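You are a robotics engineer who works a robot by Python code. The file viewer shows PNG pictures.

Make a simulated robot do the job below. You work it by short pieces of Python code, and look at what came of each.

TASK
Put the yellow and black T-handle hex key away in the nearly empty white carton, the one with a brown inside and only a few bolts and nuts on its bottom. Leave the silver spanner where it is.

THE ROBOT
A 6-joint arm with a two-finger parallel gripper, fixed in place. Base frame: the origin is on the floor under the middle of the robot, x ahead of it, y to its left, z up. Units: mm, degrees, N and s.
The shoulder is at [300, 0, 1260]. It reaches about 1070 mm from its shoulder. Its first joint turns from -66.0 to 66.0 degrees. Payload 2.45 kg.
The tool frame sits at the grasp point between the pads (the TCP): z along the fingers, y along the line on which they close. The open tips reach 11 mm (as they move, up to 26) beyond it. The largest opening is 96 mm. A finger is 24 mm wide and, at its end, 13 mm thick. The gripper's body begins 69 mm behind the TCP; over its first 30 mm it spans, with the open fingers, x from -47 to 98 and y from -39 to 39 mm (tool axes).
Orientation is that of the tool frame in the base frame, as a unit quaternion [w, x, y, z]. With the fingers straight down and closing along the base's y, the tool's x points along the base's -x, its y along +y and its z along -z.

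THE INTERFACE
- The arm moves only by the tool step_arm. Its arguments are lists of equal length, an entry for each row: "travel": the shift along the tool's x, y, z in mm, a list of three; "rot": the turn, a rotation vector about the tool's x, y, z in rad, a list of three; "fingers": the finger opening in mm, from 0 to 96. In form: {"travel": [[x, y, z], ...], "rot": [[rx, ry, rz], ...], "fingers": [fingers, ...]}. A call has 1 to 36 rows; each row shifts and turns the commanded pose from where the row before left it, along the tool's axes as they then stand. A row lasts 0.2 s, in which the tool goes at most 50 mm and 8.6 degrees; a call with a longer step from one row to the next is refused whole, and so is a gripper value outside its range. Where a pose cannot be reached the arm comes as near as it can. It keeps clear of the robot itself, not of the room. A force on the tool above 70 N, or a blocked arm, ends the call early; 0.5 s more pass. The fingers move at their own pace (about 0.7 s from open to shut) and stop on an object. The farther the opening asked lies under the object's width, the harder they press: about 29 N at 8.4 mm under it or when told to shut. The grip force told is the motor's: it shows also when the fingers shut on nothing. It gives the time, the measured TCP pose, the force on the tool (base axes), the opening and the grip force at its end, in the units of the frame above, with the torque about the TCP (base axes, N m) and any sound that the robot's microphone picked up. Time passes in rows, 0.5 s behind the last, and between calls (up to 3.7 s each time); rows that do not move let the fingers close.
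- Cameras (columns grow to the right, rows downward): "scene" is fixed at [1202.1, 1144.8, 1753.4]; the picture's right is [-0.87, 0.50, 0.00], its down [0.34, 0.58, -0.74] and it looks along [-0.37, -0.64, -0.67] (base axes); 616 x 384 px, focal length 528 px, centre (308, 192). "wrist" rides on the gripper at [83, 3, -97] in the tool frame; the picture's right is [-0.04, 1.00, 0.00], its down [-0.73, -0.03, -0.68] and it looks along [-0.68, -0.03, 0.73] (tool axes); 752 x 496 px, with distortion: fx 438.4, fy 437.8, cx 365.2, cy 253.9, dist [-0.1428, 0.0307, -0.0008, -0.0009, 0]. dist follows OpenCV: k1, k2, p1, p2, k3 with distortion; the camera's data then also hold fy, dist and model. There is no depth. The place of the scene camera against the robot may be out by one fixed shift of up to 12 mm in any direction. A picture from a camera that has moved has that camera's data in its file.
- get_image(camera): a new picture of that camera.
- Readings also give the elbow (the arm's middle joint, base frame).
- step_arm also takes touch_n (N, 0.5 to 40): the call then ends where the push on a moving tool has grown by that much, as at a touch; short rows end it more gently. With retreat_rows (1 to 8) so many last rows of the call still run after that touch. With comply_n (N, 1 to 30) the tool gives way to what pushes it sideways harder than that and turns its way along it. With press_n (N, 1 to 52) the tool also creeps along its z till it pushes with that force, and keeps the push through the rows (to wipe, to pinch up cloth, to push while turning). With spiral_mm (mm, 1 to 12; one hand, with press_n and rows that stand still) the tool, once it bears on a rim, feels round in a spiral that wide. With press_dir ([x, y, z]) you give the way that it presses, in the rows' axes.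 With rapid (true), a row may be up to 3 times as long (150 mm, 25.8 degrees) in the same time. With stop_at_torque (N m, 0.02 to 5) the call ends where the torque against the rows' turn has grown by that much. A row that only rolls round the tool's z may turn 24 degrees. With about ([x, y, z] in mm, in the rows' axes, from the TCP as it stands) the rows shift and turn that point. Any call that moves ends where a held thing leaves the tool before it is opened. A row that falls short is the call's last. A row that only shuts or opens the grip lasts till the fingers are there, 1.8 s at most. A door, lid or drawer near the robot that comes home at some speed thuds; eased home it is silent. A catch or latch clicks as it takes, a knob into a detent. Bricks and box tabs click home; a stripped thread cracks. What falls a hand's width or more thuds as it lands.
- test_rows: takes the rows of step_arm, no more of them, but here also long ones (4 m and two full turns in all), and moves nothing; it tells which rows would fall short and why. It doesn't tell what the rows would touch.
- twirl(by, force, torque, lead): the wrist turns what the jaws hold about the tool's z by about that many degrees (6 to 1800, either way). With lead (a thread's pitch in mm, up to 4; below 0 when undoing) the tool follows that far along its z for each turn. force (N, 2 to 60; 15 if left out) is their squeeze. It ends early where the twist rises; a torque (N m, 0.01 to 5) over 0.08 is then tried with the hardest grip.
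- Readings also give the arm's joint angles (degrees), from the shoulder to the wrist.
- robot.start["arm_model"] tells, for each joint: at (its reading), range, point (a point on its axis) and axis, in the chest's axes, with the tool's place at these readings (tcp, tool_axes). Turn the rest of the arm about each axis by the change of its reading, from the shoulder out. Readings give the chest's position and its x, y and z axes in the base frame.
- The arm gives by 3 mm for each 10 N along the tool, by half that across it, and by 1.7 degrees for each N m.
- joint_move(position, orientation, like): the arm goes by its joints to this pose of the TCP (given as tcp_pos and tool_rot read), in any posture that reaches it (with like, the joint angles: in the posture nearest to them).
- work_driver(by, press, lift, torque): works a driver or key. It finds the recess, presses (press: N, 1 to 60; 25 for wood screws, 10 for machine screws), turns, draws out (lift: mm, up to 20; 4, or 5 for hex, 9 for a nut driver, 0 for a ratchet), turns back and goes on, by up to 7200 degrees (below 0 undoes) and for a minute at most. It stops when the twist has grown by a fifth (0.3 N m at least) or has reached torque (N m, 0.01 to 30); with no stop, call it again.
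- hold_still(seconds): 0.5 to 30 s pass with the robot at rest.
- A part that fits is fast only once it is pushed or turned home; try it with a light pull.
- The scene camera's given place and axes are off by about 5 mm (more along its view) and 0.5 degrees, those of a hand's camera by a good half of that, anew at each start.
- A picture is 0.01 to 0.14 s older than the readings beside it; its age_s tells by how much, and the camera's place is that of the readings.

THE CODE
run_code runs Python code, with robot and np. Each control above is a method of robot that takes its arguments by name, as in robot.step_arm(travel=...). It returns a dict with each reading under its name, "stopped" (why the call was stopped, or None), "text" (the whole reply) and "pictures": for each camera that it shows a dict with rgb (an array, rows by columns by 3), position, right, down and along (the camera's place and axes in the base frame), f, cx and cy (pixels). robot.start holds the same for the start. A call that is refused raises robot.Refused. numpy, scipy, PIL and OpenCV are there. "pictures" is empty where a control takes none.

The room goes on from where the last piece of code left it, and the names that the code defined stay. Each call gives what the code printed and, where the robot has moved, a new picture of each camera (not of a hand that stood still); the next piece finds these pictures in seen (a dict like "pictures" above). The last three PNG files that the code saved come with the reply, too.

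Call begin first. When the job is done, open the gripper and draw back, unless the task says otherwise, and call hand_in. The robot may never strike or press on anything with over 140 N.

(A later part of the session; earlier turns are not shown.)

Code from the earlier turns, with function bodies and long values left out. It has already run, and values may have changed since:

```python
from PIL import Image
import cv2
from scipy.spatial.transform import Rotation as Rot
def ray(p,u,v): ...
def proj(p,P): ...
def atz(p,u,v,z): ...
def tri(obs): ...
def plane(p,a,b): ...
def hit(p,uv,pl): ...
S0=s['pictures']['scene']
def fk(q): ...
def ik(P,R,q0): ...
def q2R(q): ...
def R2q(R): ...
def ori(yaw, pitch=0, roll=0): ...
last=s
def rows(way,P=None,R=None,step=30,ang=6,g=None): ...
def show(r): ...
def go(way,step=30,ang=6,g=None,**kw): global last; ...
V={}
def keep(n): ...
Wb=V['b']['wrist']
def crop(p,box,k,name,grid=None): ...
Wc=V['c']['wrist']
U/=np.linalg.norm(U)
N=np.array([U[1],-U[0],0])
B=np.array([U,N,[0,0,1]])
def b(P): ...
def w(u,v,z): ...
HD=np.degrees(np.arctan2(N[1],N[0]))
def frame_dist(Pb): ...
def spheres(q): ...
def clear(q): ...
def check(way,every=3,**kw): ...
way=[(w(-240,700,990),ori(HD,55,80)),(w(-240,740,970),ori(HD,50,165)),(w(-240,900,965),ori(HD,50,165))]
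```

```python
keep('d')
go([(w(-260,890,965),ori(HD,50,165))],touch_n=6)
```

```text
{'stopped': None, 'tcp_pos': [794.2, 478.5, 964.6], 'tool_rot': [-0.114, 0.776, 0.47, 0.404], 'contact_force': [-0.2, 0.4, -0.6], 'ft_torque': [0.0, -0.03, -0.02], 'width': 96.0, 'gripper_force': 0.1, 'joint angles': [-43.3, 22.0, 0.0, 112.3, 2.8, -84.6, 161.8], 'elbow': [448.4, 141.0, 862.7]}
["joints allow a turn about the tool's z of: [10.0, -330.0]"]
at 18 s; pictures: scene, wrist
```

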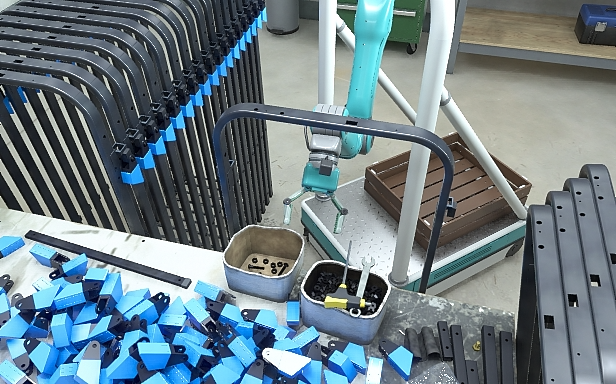

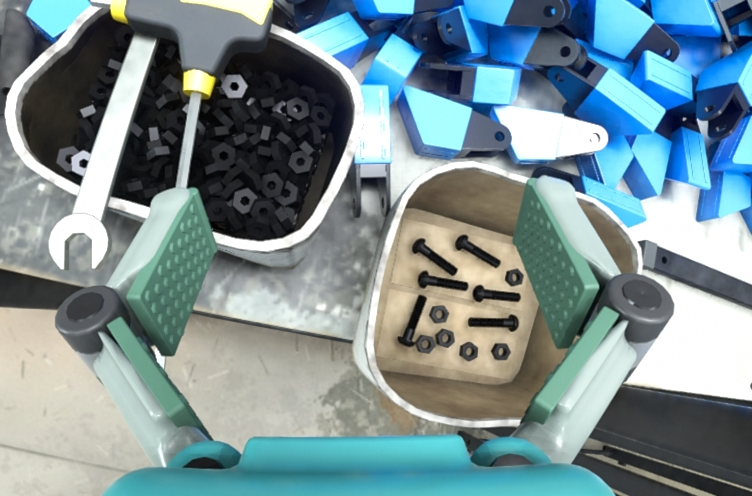

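```python
keep('e')
way=[(w(-185,975,955),ori(HD,52,168))]
check(way)
go(way,touch_n=6)
```

```text
0 [-241.  911.  962.] [-45.  24.   0. 108.   1. -82. 164.] 0.0 wr [-240.  741. 1104.] (67, 'cam')
3 [-185.  975.  955.] [-51.  29.   0.  97.  -3. -74. 171.] 0.0 wr [-185.  800. 1091.] (56, 'wrist')
min clearance (56, 'wrist') rows 4
{'stopped': None, 'tcp_pos': [795.1, 589.5, 956.3], 'tool_rot': [-0.135, 0.779, 0.446, 0.42], 'contact_force': [0.4, -0.9, 0.7], 'ft_torque': [0.0, 0.0, -0.01], 'width': 96.0, 'gripper_force': 0.1, 'joint angles': [-50.7, 29.0, 0.0, 97.7, -2.5, -74.3, 170.5], 'elbow': [459.1, 196.8, 890.4]}
["joints allow a turn about the tool's z of: [0.0, -340.0]"]
at 24 s; pictures: scene, wrist
```

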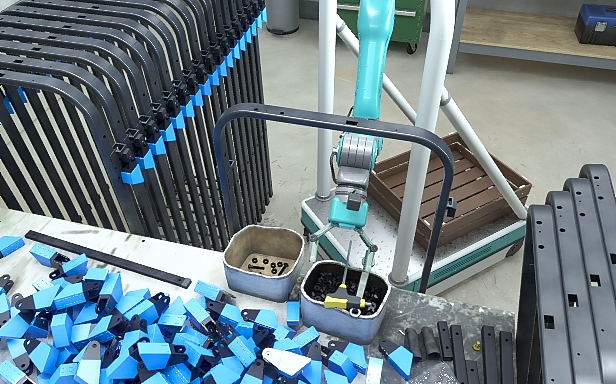

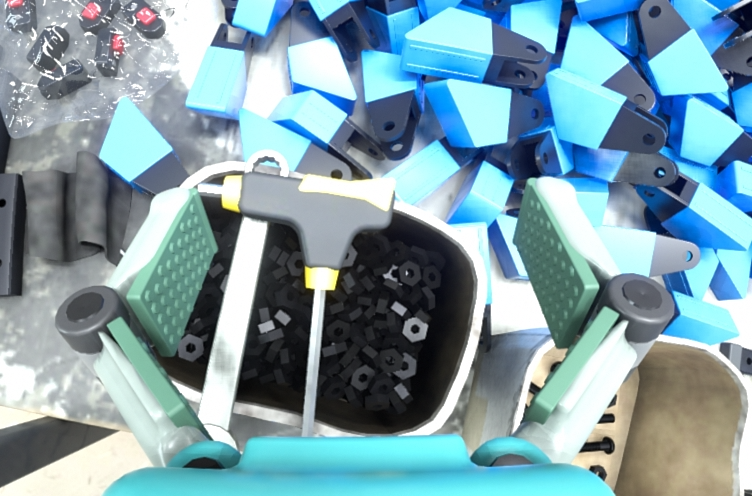

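```python
keep('f')
Wd,We,Wf=[V[k]['wrist'] for k in 'def']
from PIL import ImageDraw
def crop(p,box,k,name,grid=20,pts=None):
    im=Image.fromarray(p['rgb']).crop(box).resize(((box[2]-box[0])*k,(box[3]-box[1])*k),Image.BICUBIC)
    d=ImageDraw.Draw(im)
    if grid:
        for x in range((box[0]//grid+1)*grid,box[2],grid):
            X=(x+.5-box[0])*k;d.line([(X,0),(X,8)],fill='red');d.text((X-8,10),str(x),fill='red')
        for y in range((box[1]//grid+1)*grid,box[3],grid):
            Y=(y+.5-box[1])*k;d.line([(0,Y),(8,Y)],fill='red');d.text((10,Y-5),str(y),fill='red')
    if pts is not None:
        for (x,y) in proj(p,pts):
            X=(x+.5-box[0])*k;Y=(y+.5-box[1])*k;d.ellipse([X-3,Y-3,X+3,Y+3],outline='magenta',fill='red')
    im.save(name);return im
crop(Wf,(170,130,500,450),4,'a.png')
crop(We,(0,0,380,290),4,'b.png')
crop(We,(340,140,660,440),4,'c.png')
```

```text
at 24 s; pictures: a.png, b.png, c.png
```

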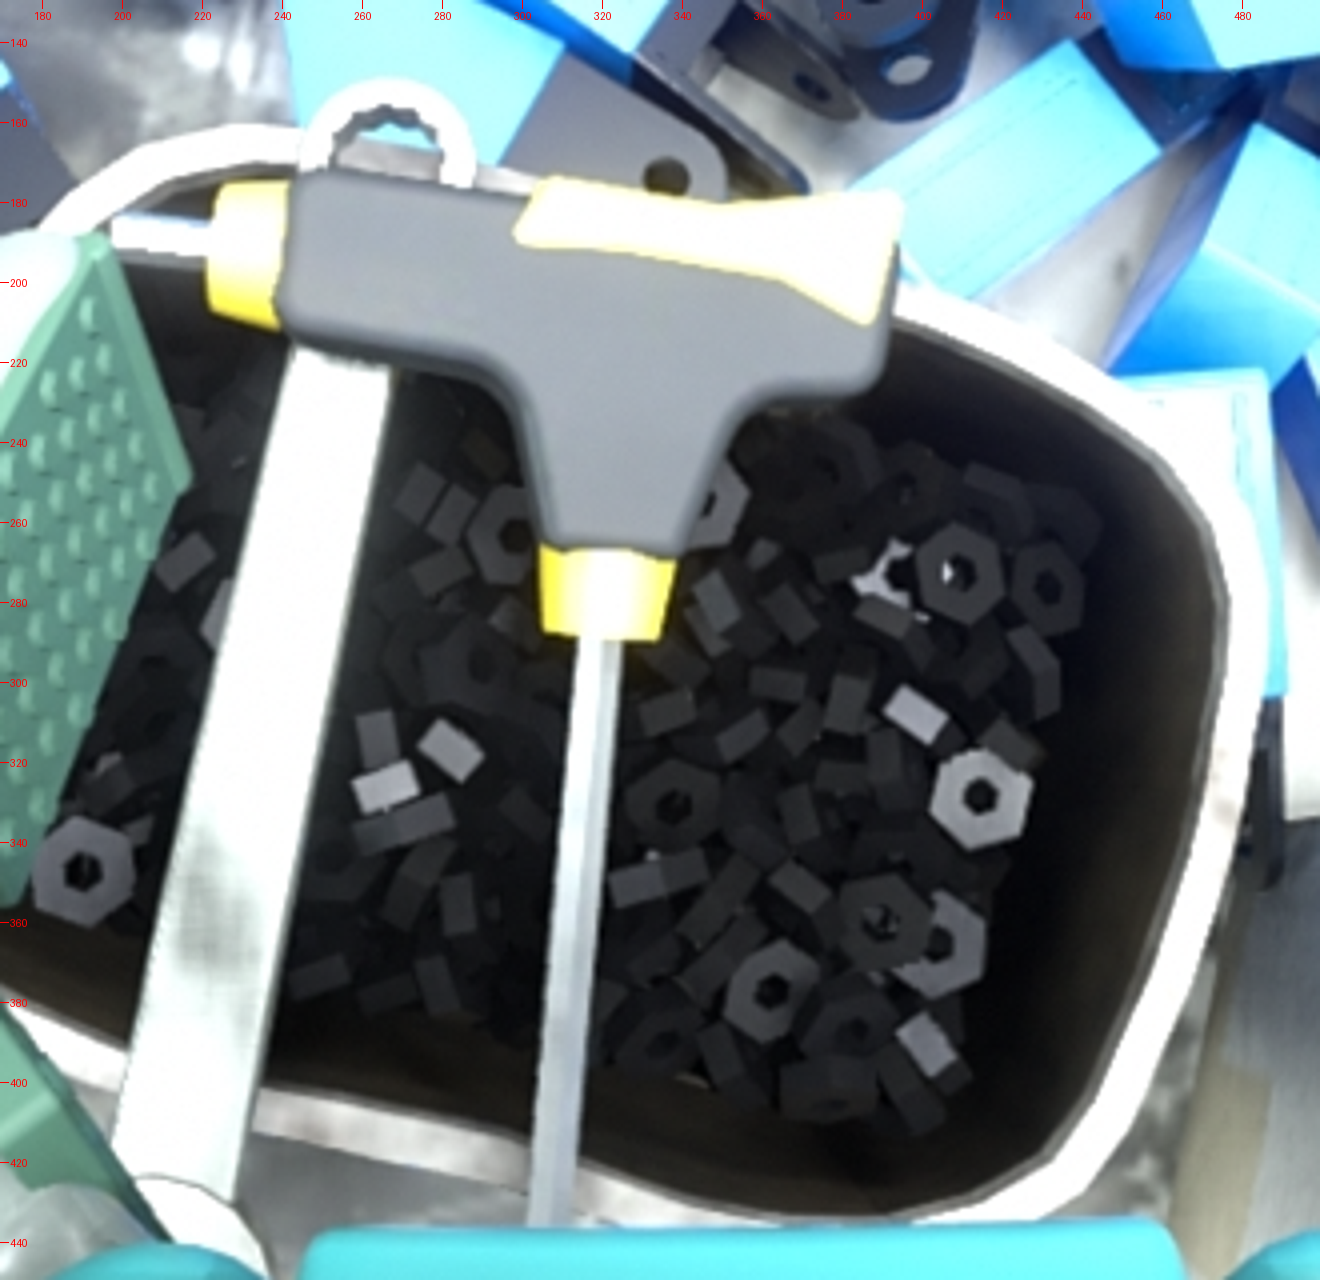

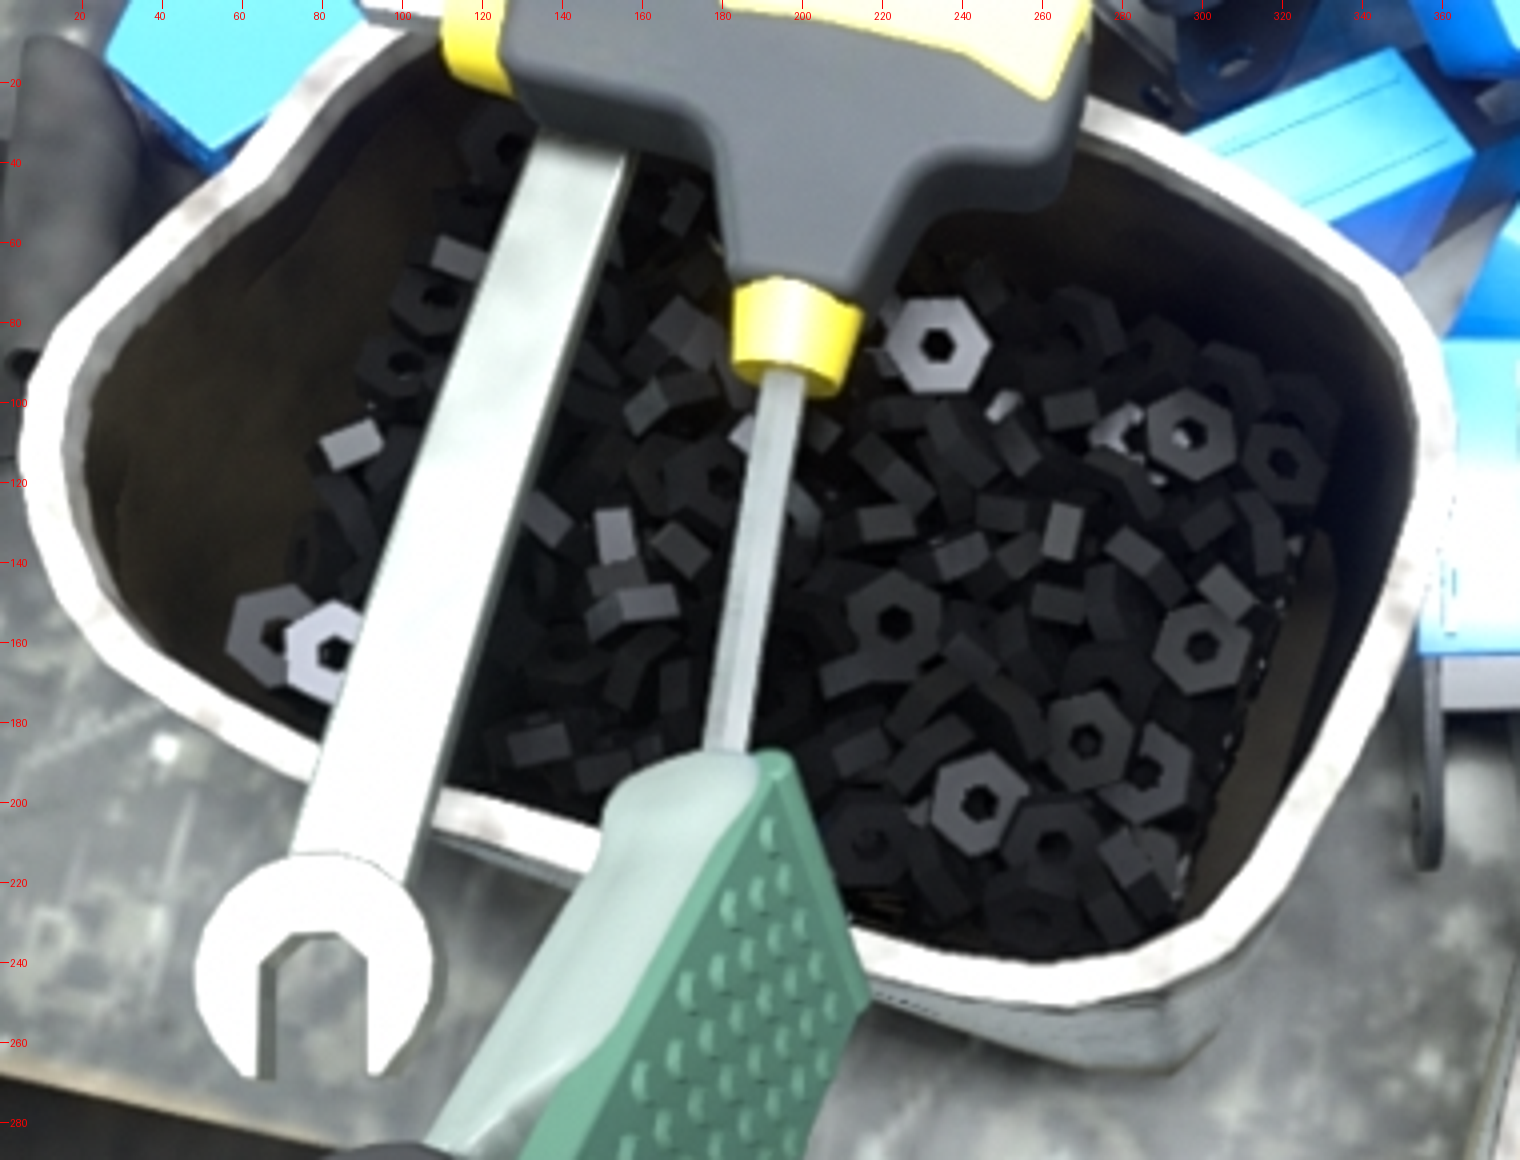

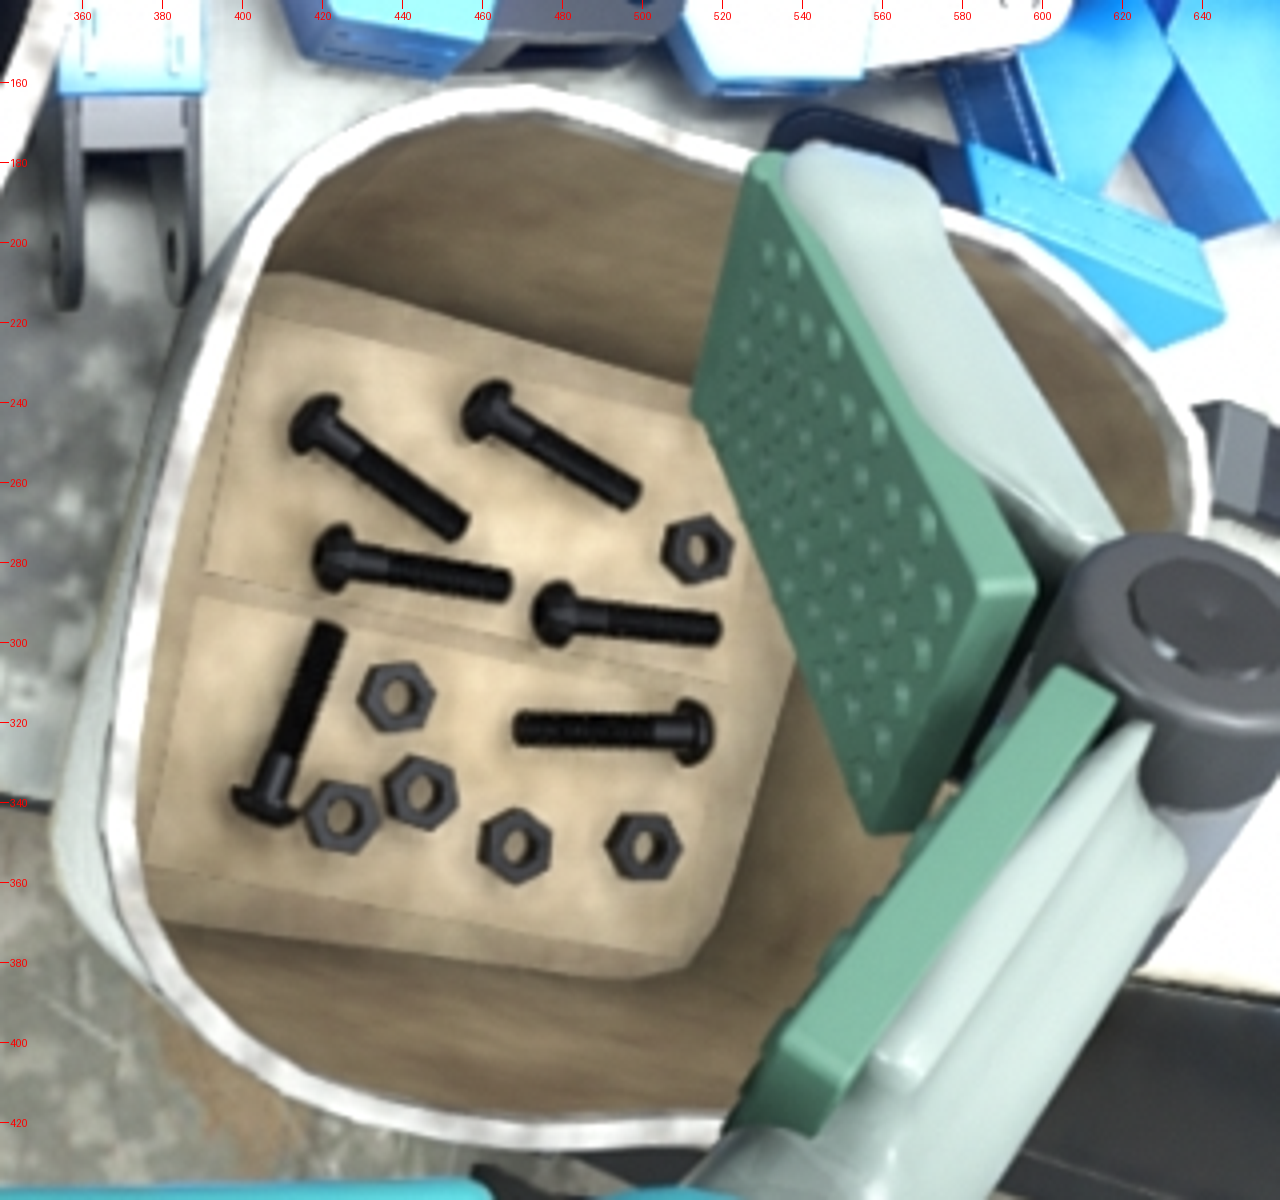

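```python
def cp(box,k,X,Y): return (box[0]+X/k-.5,box[1]+Y/k-.5)
f_=lambda X,Y:(Wf,*cp((170,130),4,X,Y)); e_=lambda X,Y:(We,*cp((0,0),4,X,Y)); e2=lambda X,Y:(We,*cp((340,140),4,X,Y))
def T(n,*obs):
    X,e=tri(obs);print(n,X.round(1),b(X),e);return X
T('collar end',f_(601,636),e_(787,372),(Wb,505,203))
T('collar end ef',f_(601,636),e_(787,372))
T('yellow corner',f_(868,322),e_(1045,98))
T('collar top',f_(607,549),e_(790,278))
T('tip',(Wb,547,148),(Wd,247.5,115))
T('nut',f_(981,797),e_(1200,648))
T('spanner neck',f_(160,1178),e_(330,853))
T('t nut1',e2(697,549),(Wd,546,116.5))
T('t nut2',e2(397,696),(Wd,480.5,141.5))
way=[(w(-345,930,975),ori(HD,52,160))]
check(way)
go(way,touch_n=6)
```

```text
collar end [783.7 588.6 874.7] [-177.   964.   874.7] [1.9, 0.5, 2.2]
collar end ef [782.8 589.2 874.8] [-175.9  963.8  874.8] [0.9, 0.9]
yellow corner [829.  600.7 884. ] [-202.  1003.6  884. ] [0.5, 0.5]
collar top [788.8 596.7 881.1] [-175.3  973.4  881.1] [1.0, 1.0]
tip [689.2 478.6 857.5] [-182.1  819.1  857.5] [1.9, 1.9]
nut [815.5 540.6 835.7] [-232.9  950.3  835.7] [0.4, 0.4]
spanner neck [704.  567.8 869.9] [-132.4  894.7  869.9] [0.3, 0.3]
t nut1 [924.1 389.4 766.1] [-415.2  912.8  766.1] [0.4, 0.4]
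t nut2 [854.5 402.3 764.9] [-355.3  875.1  764.9] [0.2, 0.2]
0 [-211.  965.  959.] [-48.  28.   0.  99.  -0. -75. 167.] 0.0 wr [-212.  790. 1095.] (56, 'wrist')
3 [-292.  944.  969.] [-40.  27.   0. 103.   6. -78. 157.] 0.0 wr [-292.  769. 1105.] (55, 'wrist')
5 [-345.  930.  975.] [-35.  27.   0. 104.  10. -80. 150.] 0.0 wr [-345.  755. 1111.] (55, 'fing')
min clearance (55, 'fing') rows 6
{'stopped': None, 'tcp_pos': [883.8, 450.1, 974.7], 'tool_rot': [-0.103, 0.749, 0.498, 0.425], 'contact_force': [-0.7, 0.3, -0.7], 'ft_torque': [-0.03, -0.03, 0.02], 'width': 96.0, 'gripper_force': 0.2, 'joint angles': [-34.8, 27.3, 0.0, 104.1, 9.8, -80.2, 150.6], 'elbow': [499.6, 136.5, 883.3]}
["joints allow a turn about the tool's z of: [20.0, -320.0]"]
at 31 s; pictures: scene, wrist
```

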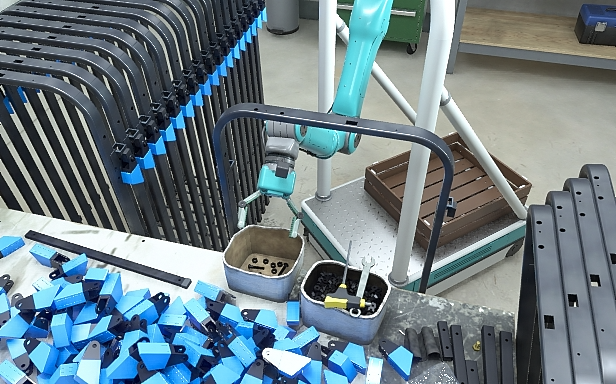

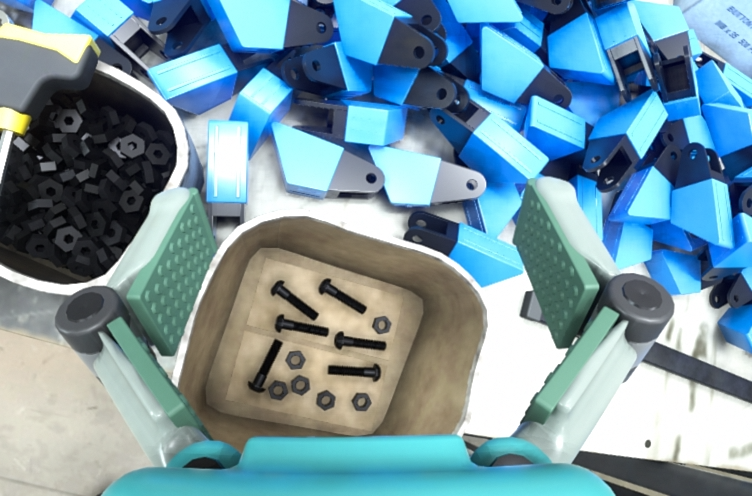

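```python
keep('g');Wg=V['g']['wrist']
def ortho(p,z,u0,u1,v0,v1,k=4,grid=20):
    # picture: right = -u, up = +v
    us=np.arange(u1,u0,-1/k);vs=np.arange(v1,v0,-1/k);UU,VV=np.meshgrid(us,vs)
    P=np.c_[UU.ravel(),VV.ravel(),np.full(UU.size,z)]@B
    m=proj(p,P).reshape(*UU.shape,2).astype(np.float32)
    im=Image.fromarray(cv2.remap(np.ascontiguousarray(p['rgb']),m[...,0],m[...,1],cv2.INTER_CUBIC));d=ImageDraw.Draw(im)
    for u in range(int(np.ceil(u0/grid))*grid,u1,grid):
        d.text(((u1-u)*k-10,2),str(u),fill='red')
        for v in range(int(np.ceil(v0/grid))*grid,v1,grid):
            X,Y=(u1-u)*k,(v1-v)*k;d.line([(X-3,Y),(X+3,Y)],fill='red');d.line([(X,Y-3),(X,Y+3)],fill='red')
    for v in range(int(np.ceil(v0/grid))*grid,v1,grid): d.text((2,(v1-v)*k-5),str(v),fill='red')
    return im
def sheet(ims,name,cols=2):
    W_,H_=ims[0].size;o=Image.new('RGB',(W_*cols,H_*((len(ims)+cols-1)//cols)))
    for i,im in enumerate(ims): o.paste(im,(W_*(i%cols),H_*(i//cols)))
    o.save(name)
sheet([ortho(p,865,-480,-260,810,1010,k=3) for p in (Wd,We,Wf,Wg)],'a.png')
sheet([ortho(p,760,-480,-260,810,1010,k=3) for p in (We,Wg)],'b.png')
ortho(Wf,876,-270,-80,870,1050,k=6,grid=10).save('c.png')
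```

```text
at 31 s; pictures: a.png, b.png, c.png
```

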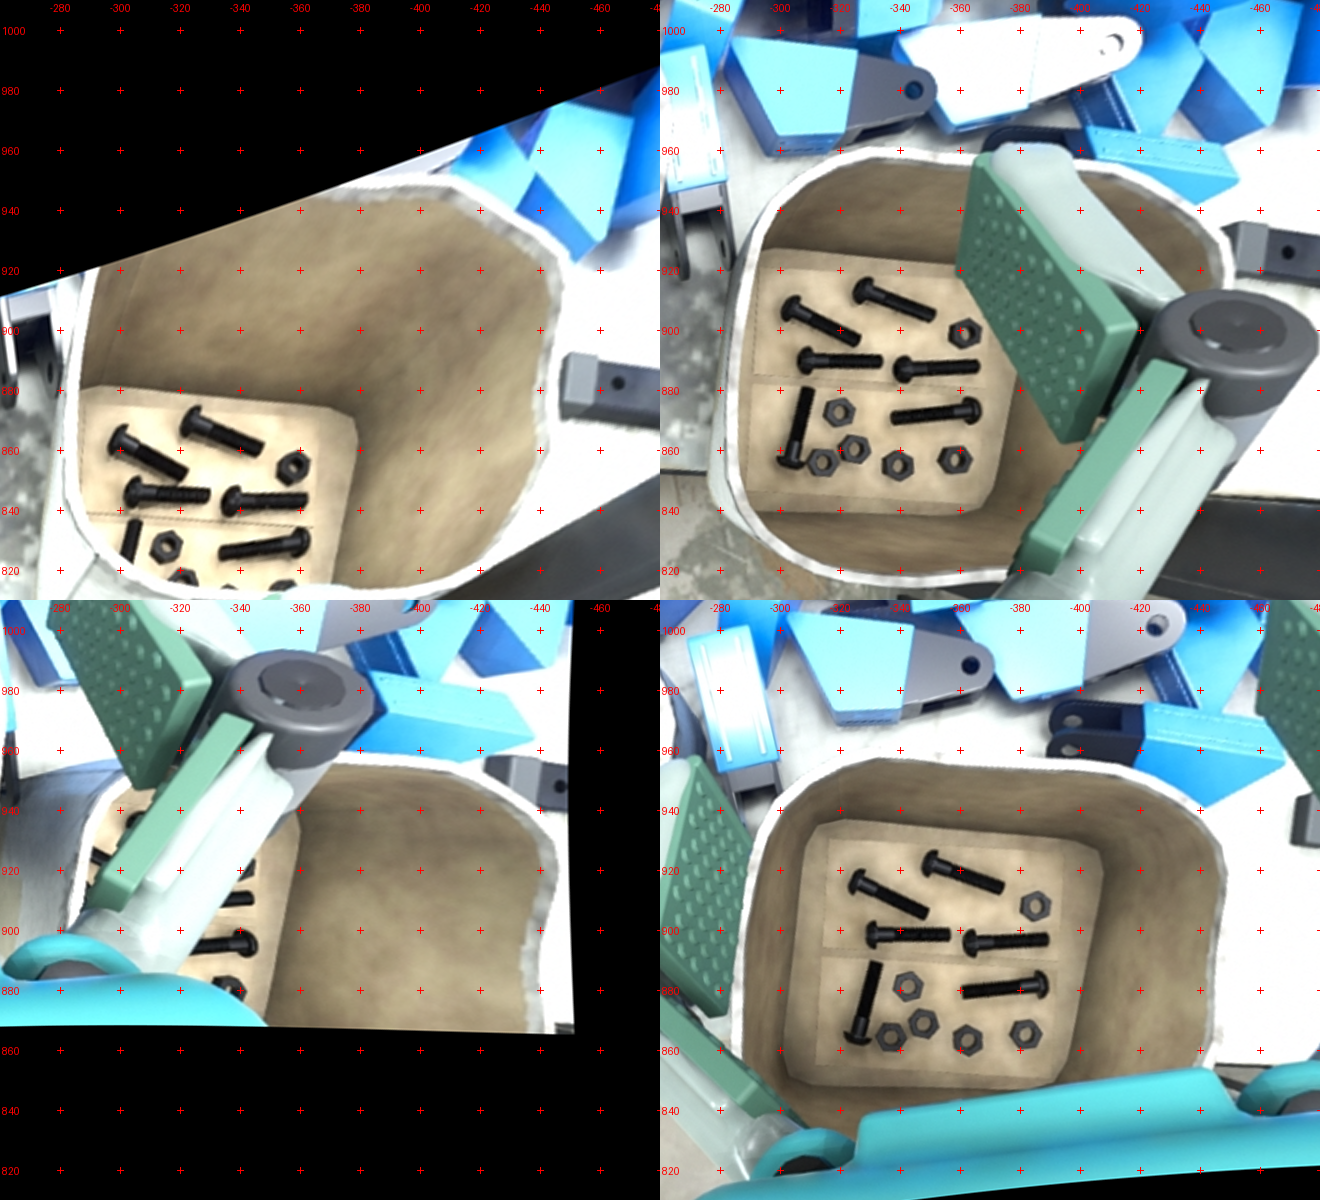

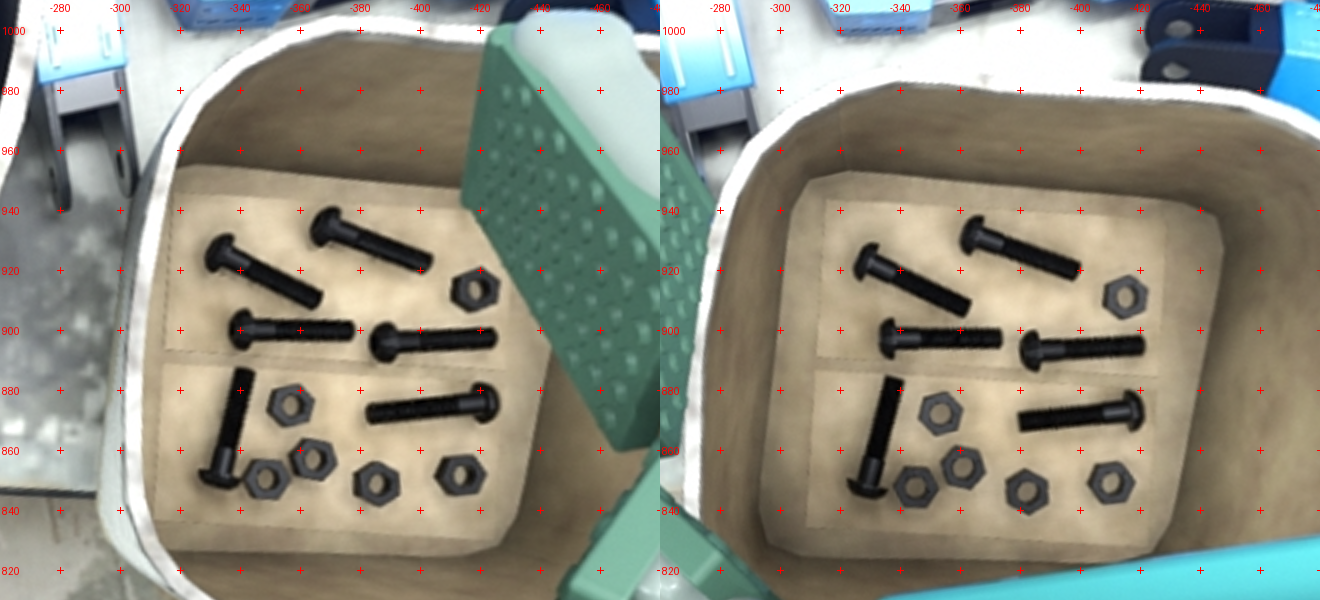

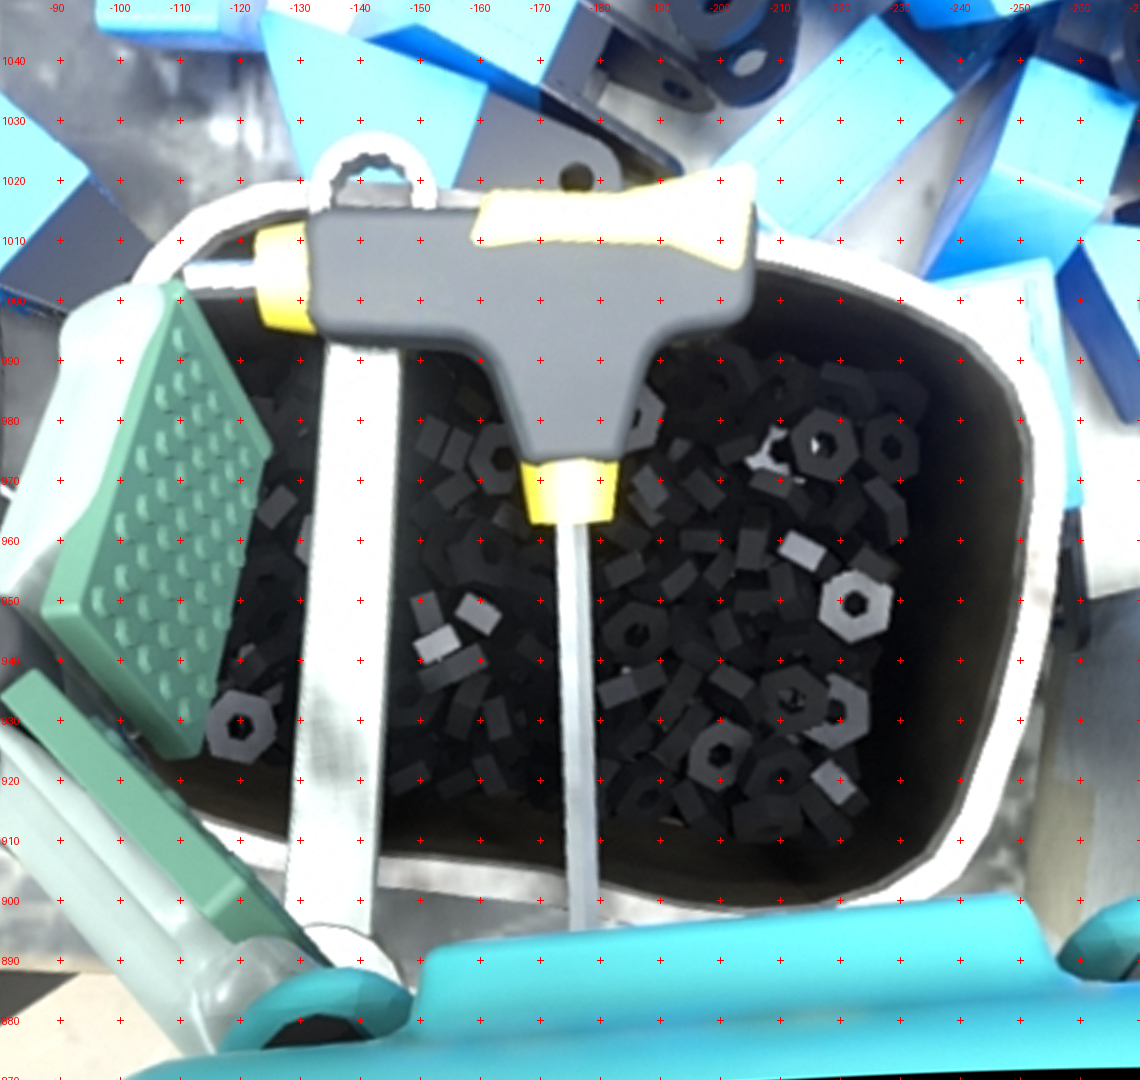

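```python
crop(Wb,(120,0,220,200),6,'a.png')
crop(Wd,(360,110,752,330),4,'b.png')
crop(Wc,(0,0,220,400),3,'c.png')
for k in 'bcdefg': print(k,b(V[k]['wrist']['position']))
```

```text
b [-291.9  517.9  939.6]
c [-289.4  560.9  973.3]
d [-223.2  717.6 1095.4]
e [-240.2  867.8 1089.7]
f [-171.   945.6 1082.6]
g [-318.5  901.4 1098.4]
at 31 s; pictures: a.png, b.png, c.png
```

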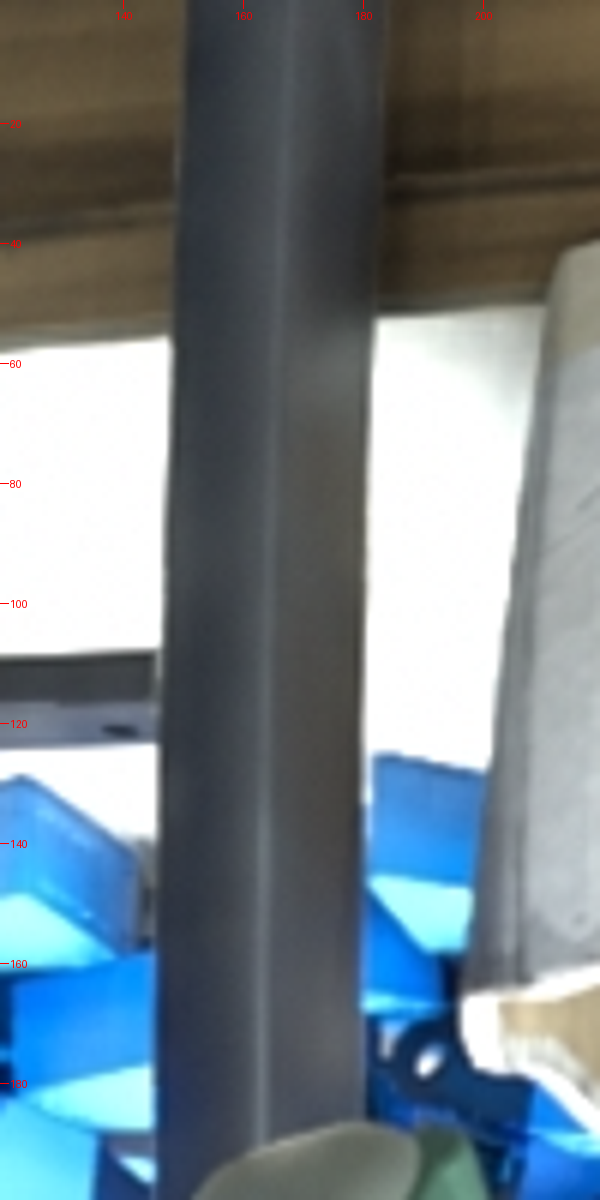

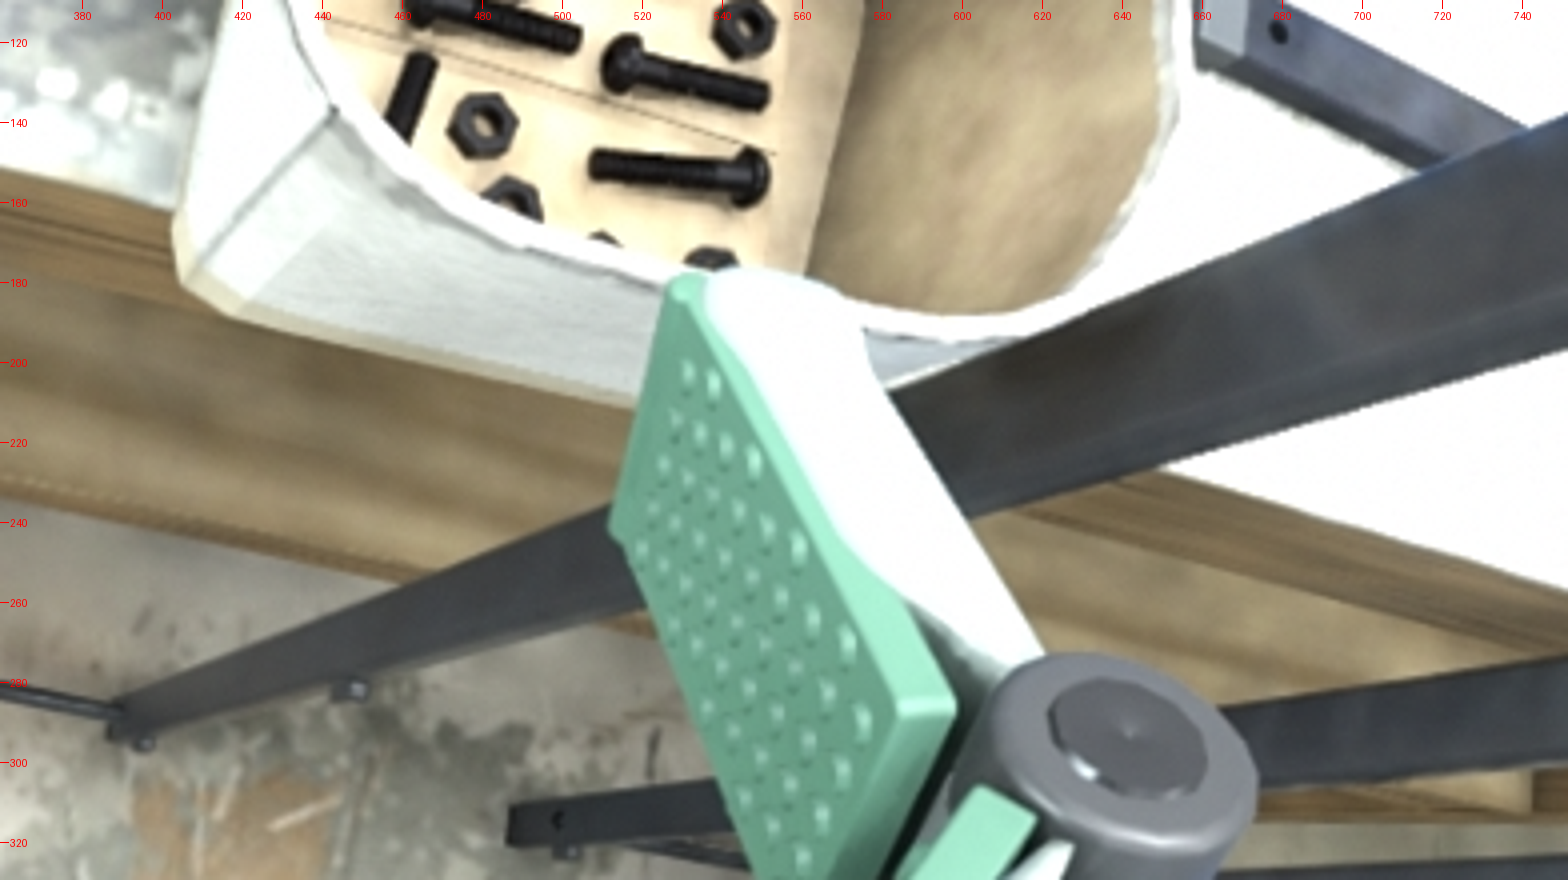

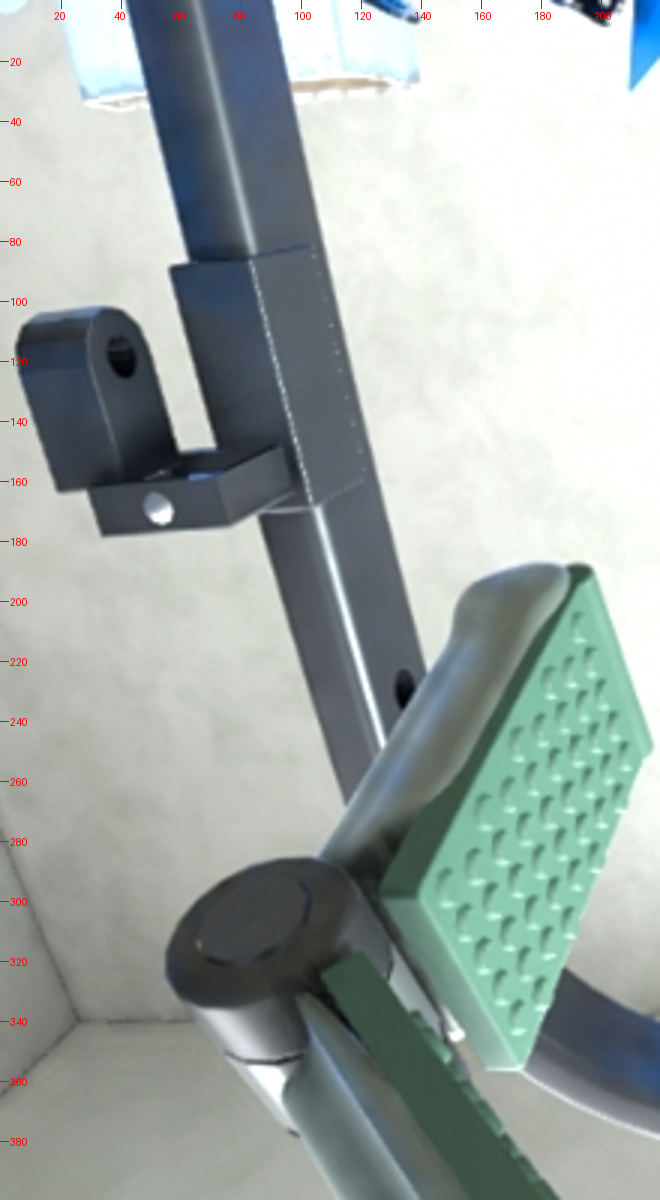

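```python
def line_at(pls,z):
    A=np.array([p[0][:2] for p in pls]);y=np.array([p[1]-p[0][2]*z for p in pls])
    xy=np.linalg.lstsq(A,y,rcond=None)[0];return b([*xy,z]),(A@xy-y).round(1)
d_=lambda X,Y:cp((360,110),4,X,Y);b_=lambda X,Y:cp((120,0),6,X,Y);c_=lambda X,Y:cp((0,0),3,X,Y)
far_in=[plane(Wd,d_(130,693),d_(1560,118)),plane(Wb,b_(377,320),b_(363,1100)),plane(Wc,c_(280,20),c_(425,660))]
near_out=[plane(Wd,d_(420,665),d_(1560,350)),plane(Wb,b_(173,340),b_(155,1100)),plane(Wc,c_(128,20),c_(345,800))]
for z in (600,760,900,1050,1180): print(z,'far-inner',*line_at(far_in,z),'near-outer',*line_at(near_out,z))
# scene camera refit
P3=[w(-182.1,819.1,857.5),w(-176,968,877),w(-414,851,765),w(-385,848,765),w(-363,857,765),w(-348,850,765),w(-356,875,765)]
p2=[(351,240.3),(343,286)]+[(200+x/6,200+y/6) for x,y in [(330,362),(396,369),(440,392),(481,386),(446,427)]]
print(proj(S0,P3)-np.array(p2))
```

```text
600 far-inner [-455.6  829.   600. ] [-0.1 -1.2  1.3] near-outer [-471.6  802.4  600. ] [ 0.1  0.4 -0.5]
760 far-inner [-457.6  836.1  760. ] [-0.1 -0.9  1. ] near-outer [-472.2  808.2  760. ] [ 0.   0.1 -0.1]
900 far-inner [-459.4  842.3  900. ] [-0.1 -0.7  0.8] near-outer [-472.8  813.3  900. ] [-0.  -0.2  0.2]
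1050 far-inner [-461.3  848.9 1050. ] [-0.1 -0.5  0.5] near-outer [-473.4  818.8 1050. ] [-0.1 -0.5  0.5]
1180 far-inner [-463.   854.7 1180. ] [-0.  -0.3  0.3] near-outer [-473.9  823.6 1180. ] [-0.1 -0.7  0.8]
[[ 4.5   -1.907]
 [ 5.024 -2.197]
 [ 2.717 -2.01 ]
 [ 3.432 -2.118]
 [ 3.816 -1.681]
 [ 3.679 -1.806]
 [ 3.678 -1.397]]
at 31 s; pictures: none, as the robot has not moved
```

```python
def frame_dist(Pb):
    Pb=np.atleast_2d(Pb);u,v,z=Pb.T
    uc=(-467.5-14)/2;hw=(467.5-14)/2;top=1196;r=70
    qx=np.abs(u-uc)-(hw-r);qz=z-(top-r)
    d=np.hypot(np.maximum(qx,0),np.maximum(qz,0))+np.minimum(np.maximum(qx,qz),0)-r
    d=np.maximum(np.abs(d)-8,0);dv=np.maximum(np.abs(v-(822+(z-760)*.041))-16,0)
    return np.hypot(d,dv)
def spheres(q):
    p,R,pts=fk(q);out=[]
    for t in np.linspace(0,1,20): out.append((pts[4]*(1-t)+pts[5]*t,38,'fore'))
    ax=np.cross(pts[5]-pts[4],R[:,2]);ax/=np.linalg.norm(ax)
    for k in (-25,0,25): out.append((pts[5]+k*ax,39,'wrist'))
    out.append((pts[3],60,'elbow'))
    for z in (-180,-150,-120,-95): out.append((p+R@[0,0,z],52,'body'))
    for x in (50,82): out.append((p+R@[x,0,-100],28,'cam'))
    for y in (-25,25): out.append((p+R@[0,y,-25],25,'fing'))
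    return out
# key frame: a = along shaft to tip, n = its upper side, origin at the crossing of shaft and handle
def keyR(head,tilt):
    a=np.array([np.cos(np.radians(head))*np.cos(np.radians(tilt)),np.sin(np.radians(head))*np.cos(np.radians(tilt)),np.sin(np.radians(tilt))])
    h=np.cross(a,[0,0,1]);h/=np.linalg.norm(h);n=np.cross(h,a);return a,h,n
ALPHA=58;SG=63;DZ=13
def toolpose(O,head,tilt):
    a,h,n=keyR(head,tilt);al=np.radians(ALPHA)
    z=-(a*np.cos(al)+n*np.sin(al));x=a*np.sin(al)-n*np.cos(al);R=np.c_[x,np.cross(z,x),z]
    return O+a*SG-z*DZ,R
Oc=w(-176.3,963.8,873.3);tipP=w(-181.5,819,857.5);a0=(tipP-Oc)/np.linalg.norm(tipP-Oc)
head0=np.degrees(np.arctan2(a0[1],a0[0]));tilt0=np.degrees(np.arcsin(a0[2]));O0=Oc-a0*41
print(head0,tilt0,b(O0),b(keyR(head0,tilt0)[1]*100))
q=np.array([-50,25,0,100,0,-80,0.])
for nm,O,hd,tl in [('pick',O0,head0,tilt0),('lift',O0+[0,0,40],head0,tilt0),('turn',w(-190,1000,915),-85,0),('turn2',w(-210,960,905),-43,5),('gap',w(-270,925,895),-45,15),('over',w(-314,912,888),-45,22),('in',w(-316,908,840),-45,32),('end',w(-316,905,776),-46,38)]:
    P,R=toolpose(O,hd,tl);q,e=ik(P,R,q);print(nm,b(P).round(),q.round(),round(e,1),'wr',b(fk(q)[2][5]).round(),clear(q),'tip',b(O+keyR(hd,tl)[0]*186).round(),'camcorner',b(P+R@[98,0,-69]).round())
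```

```text
-130.63325836927945 -6.22327090841312 [-174.8 1004.5  877.7] [99.9 -3.6  0. ]
pick [-177.  934.  881.] [-51.  27.   0.  95.  -1. -84.   1.] 0.0 wr [-182.  797. 1055.] (95, 'wrist') tip [-182.  820.  858.] camcorner [-182.  814.  875.]
lift [-177.  934.  921.] [-51.  29.   0.  97.  -1. -89.   1.] 0.0 wr [-182.  797. 1095.] (56, 'wrist') tip [-182.  820.  898.] camcorner [-182.  814.  915.]
turn [-242.  953.  926.] [ -38.   40.    0.   81.   27. -101.  -47.] 0.0 wr [-328.  874. 1114.] (28, 'wrist') tip [-328.  875.  915.] camcorner [-330.  872.  933.]
turn2 [-279.  960.  922.] [ -35.   54.    0.   55.   29. -112.  -91.] 0.0 wr [-379.  959. 1120.] (62, 'fore') tip [-395.  959.  921.] camcorner [-397.  959.  939.]
gap [-335.  922.  924.] [ -33.   50.    0.   64.   19. -115.  -94.] 15.3 wr [-401.  926. 1128.] (37, 'fore') tip [-450.  918.  943.] camcorner [-448.  918.  961.]
over [-375.  910.  924.] [ -32.   49.    0.   66.   11. -115.  -98.] 22.5 wr [-416.  917. 1131.] (21, 'fore') tip [-486.  905.  958.] camcorner [-483.  905.  975.]
in [-369.  906.  886.] [ -35.   45.    0.   70.   -0. -115. -100.] 3.1 wr [-370.  907. 1106.] (29, 'cam') tip [-474.  902.  939.] camcorner [-467.  902.  955.]
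end [-364.  902.  828.] [ -38.   41.    0.   68.   -6. -109.  -99.] 0.0 wr [-341.  904. 1048.] (30, 'cam') tip [-462.  896.  890.] camcorner [-454.  897.  907.]
at 31 s; pictures: none, as the robot has not moved
```

```python
def keyR(head,tilt,rho=0):
    a=np.array([np.cos(np.radians(head))*np.cos(np.radians(tilt)),np.sin(np.radians(head))*np.cos(np.radians(tilt)),np.sin(np.radians(tilt))])
    h=np.cross(a,[0,0,1]);h/=np.linalg.norm(h);n=np.cross(h,a)
    Q=Rot.from_rotvec(a*np.radians(rho)).as_matrix();return a,Q@h,Q@n
def toolpose(O,head,tilt,rho=0):
    a,h,n=keyR(head,tilt,rho);al=np.radians(ALPHA)
    z=-(a*np.cos(al)+n*np.sin(al));x=a*np.sin(al)-n*np.cos(al);R=np.c_[x,np.cross(z,x),z]
    return O+a*SG-z*DZ,R
ALPHA=60
q=np.array([-50,25,0,100,0,-80,0.])
for nm,O,hd,tl,rh in [('pick',O0,head0,tilt0,0),('lift',O0+[0,0,40],head0,tilt0,0),('turn',w(-290,950,915),-180,0,0),('over',w(-400,872,905),-232,0,0),('over',w(-400,872,905),-232,0,-5),('over',w(-400,872,905),-232,0,5),('in',w(-405,872,850),-232,17,0),('in',w(-412,872,810),-232,28,0),('end',w(-423,871,781),-232,34,0)]:
    P,R=toolpose(O,hd,tl,rh);q,e=ik(P,R,q);print(nm,b(P).round(),q.round(),round(e,1),'wr',b(fk(q)[2][5]).round(),clear(q),'tip',b(O+keyR(hd,tl)[0]*186).round(),'camcorner',b(P+R@[98,0,-69]).round())
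Pg,Rg=toolpose(O0,head0,tilt0)
way=[(w(-240,920,975),ori(HD,50,130)),(w(-220,915,975),ori(HD,45,60)),(Pg+[0,0,55],Rg)]
check(way,ang=8)
```

```text
pick [-177.  934.  881.] [-51.  28.   0.  94.  -1. -86.   1.] 0.0 wr [-182.  803. 1060.] (89, 'wrist') tip [-182.  820.  858.] camcorner [-182.  814.  879.]
lift [-177.  934.  921.] [-51.  30.   0.  96.  -1. -91.   1.] 0.0 wr [-182.  803. 1100.] (50, 'wrist') tip [-182.  820.  898.] camcorner [-182.  814.  919.]
turn [-239.  903.  926.] [ -53.   34.    0.   92.  -25. -106.   42.] 0.0 wr [-158.  828. 1118.] (22, 'wrist') tip [-153.  824.  915.] camcorner [-151.  822.  937.]
over [-331.  883.  916.] [ -47.   42.    0.   75.  -34. -115.   83.] 19.4 wr [-222.  903. 1097.] (51, 'wrist') tip [-216.  902.  905.] camcorner [-214.  903.  927.]
over [-331.  882.  916.] [ -47.   40.    0.   80.  -34. -115.   84.] 5.2 wr [-219.  884. 1104.] (36, 'wrist') tip [-216.  902.  905.] camcorner [-213.  901.  927.]
over [-332.  884.  916.] [ -47.   45.    0.   68.  -34. -115.   82.] 32.3 wr [-226.  925. 1090.] (70, 'wrist') tip [-216.  902.  905.] camcorner [-214.  904.  927.]
in [-343.  882.  881.] [ -41.   41.    0.   76.  -15. -115.   87.] 14.0 wr [-294.  892. 1089.] (61, 'wrist') tip [-230.  901.  904.] camcorner [-233.  900.  926.]
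in [-357.  881.  853.] [ -37.   40.    0.   75.   -2. -115.   88.] 0.3 wr [-349.  882. 1074.] (51, 'wrist') tip [-250.  899.  897.] camcorner [-258.  897.  918.]
end [-372.  879.  829.] [ -33.   39.    0.   73.    4. -112.   87.] 0.0 wr [-388.  877. 1050.] (13, 'wrist') tip [-271.  896.  885.] camcorner [-281.  894.  905.]
0 [-318.  928.  975.] [-37.  27.   0. 105.   8. -81. 145.] 0.0 wr [-319.  754. 1113.] (54, 'body')
3 [-240.  920.  975.] [-45.  26.   0. 107.   2. -83. 129.] 0.0 wr [-240.  750. 1117.] (52, 'body')
6 [-233.  918.  975.] [-46.  26.   0. 107.   2. -85. 105.] 0.0 wr [-236.  753. 1122.] (48, 'body')
9 [-227.  917.  975.] [-46.  27.   0. 107.   1. -87.  83.] 0.0 wr [-229.  756. 1127.] (44, 'body')
12 [-220.  915.  975.] [-47.  28.   0. 107.  -0. -89.  60.] 0.0 wr [-220.  758. 1132.] (40, 'body')
15 [-204.  922.  960.] [-48.  29.   0. 103.   1. -90.  38.] 0.0 wr [-210.  774. 1125.] (39, 'wrist')
18 [-188.  929.  946.] [-50.  30.   0. 100.   0. -92.  16.] 0.0 wr [-195.  792. 1120.] (35, 'wrist')
20 [-177.  934.  936.] [-51.  31.   0.  97.  -1. -92.   1.] 0.0 wr [-182.  803. 1115.] (35, 'wrist')
min clearance (35, 'wrist') rows 21
at 31 s; pictures: none, as the robot has not moved
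```

```python
way=[(w(-240,920,960),ori(HD,50,130)),(w(-220,915,955),ori(HD,45,60)),(Pg+[0,0,45],Rg)]
check(way,ang=8,every=5)
grip=40
go(way,ang=7,step=20,touch_n=6)
```

```text
0 [-318.  928.  971.] [-37.  27.   0. 105.   8. -80. 145.] 0.0 wr [-319.  754. 1109.] (58, 'body')
5 [-236.  919.  959.] [-46.  25.   0. 106.   2. -83. 113.] 0.0 wr [-238.  752. 1104.] (65, 'body')
10 [-224.  916.  956.] [-47.  26.   0. 106.   1. -86.  75.] 0.0 wr [-227.  757. 1110.] (60, 'body')
15 [-204.  922.  944.] [-48.  28.   0. 103.   1. -88.  38.] 0.0 wr [-210.  774. 1109.] (52, 'wrist')
20 [-177.  934.  926.] [-51.  31.   0.  97.  -1. -91.   1.] 0.0 wr [-182.  803. 1105.] (45, 'wrist')
min clearance (45, 'wrist') rows 21
{'stopped': None, 'tcp_pos': [763.4, 567.3, 925.6], 'tool_rot': [0.28, -0.397, 0.864, 0.13], 'contact_force': [0.4, 0.7, 0.2], 'ft_torque': [-0.01, 0.02, 0.02], 'width': 39.5, 'gripper_force': 0.1, 'joint angles': [-51.0, 30.8, 0.0, 96.9, -0.9, -91.6, 1.3], 'elbow': [465.6, 204.3, 899.8]}
["joints allow a turn about the tool's z of: [170.0, -170.0]"]
at 40 s; pictures: scene, wrist
```

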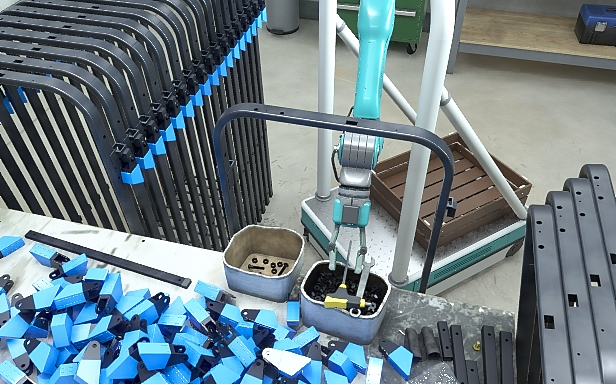

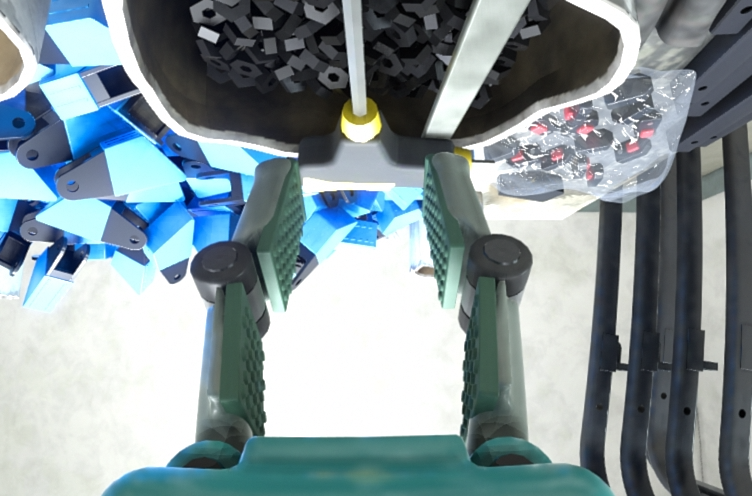

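```python
keep('h');Wh=V['h']['wrist']
Pc=np.array(last['tcp_pos']);Rc=q2R(last['tool_rot'])
pts=[Oc+a0*k for k in range(0,70,10)]+[Pc+Rc@[x,y,z] for x in (-12,12) for y in (-20,0,20) for z in (24,)]
crop(Wh,(240,0,500,320),4,'a.png',pts=pts)
print(Rc.T@(Wh['position']-Pc))
```

```text
[ 81.609   2.528 -98.768]
at 40 s; pictures: a.png
```

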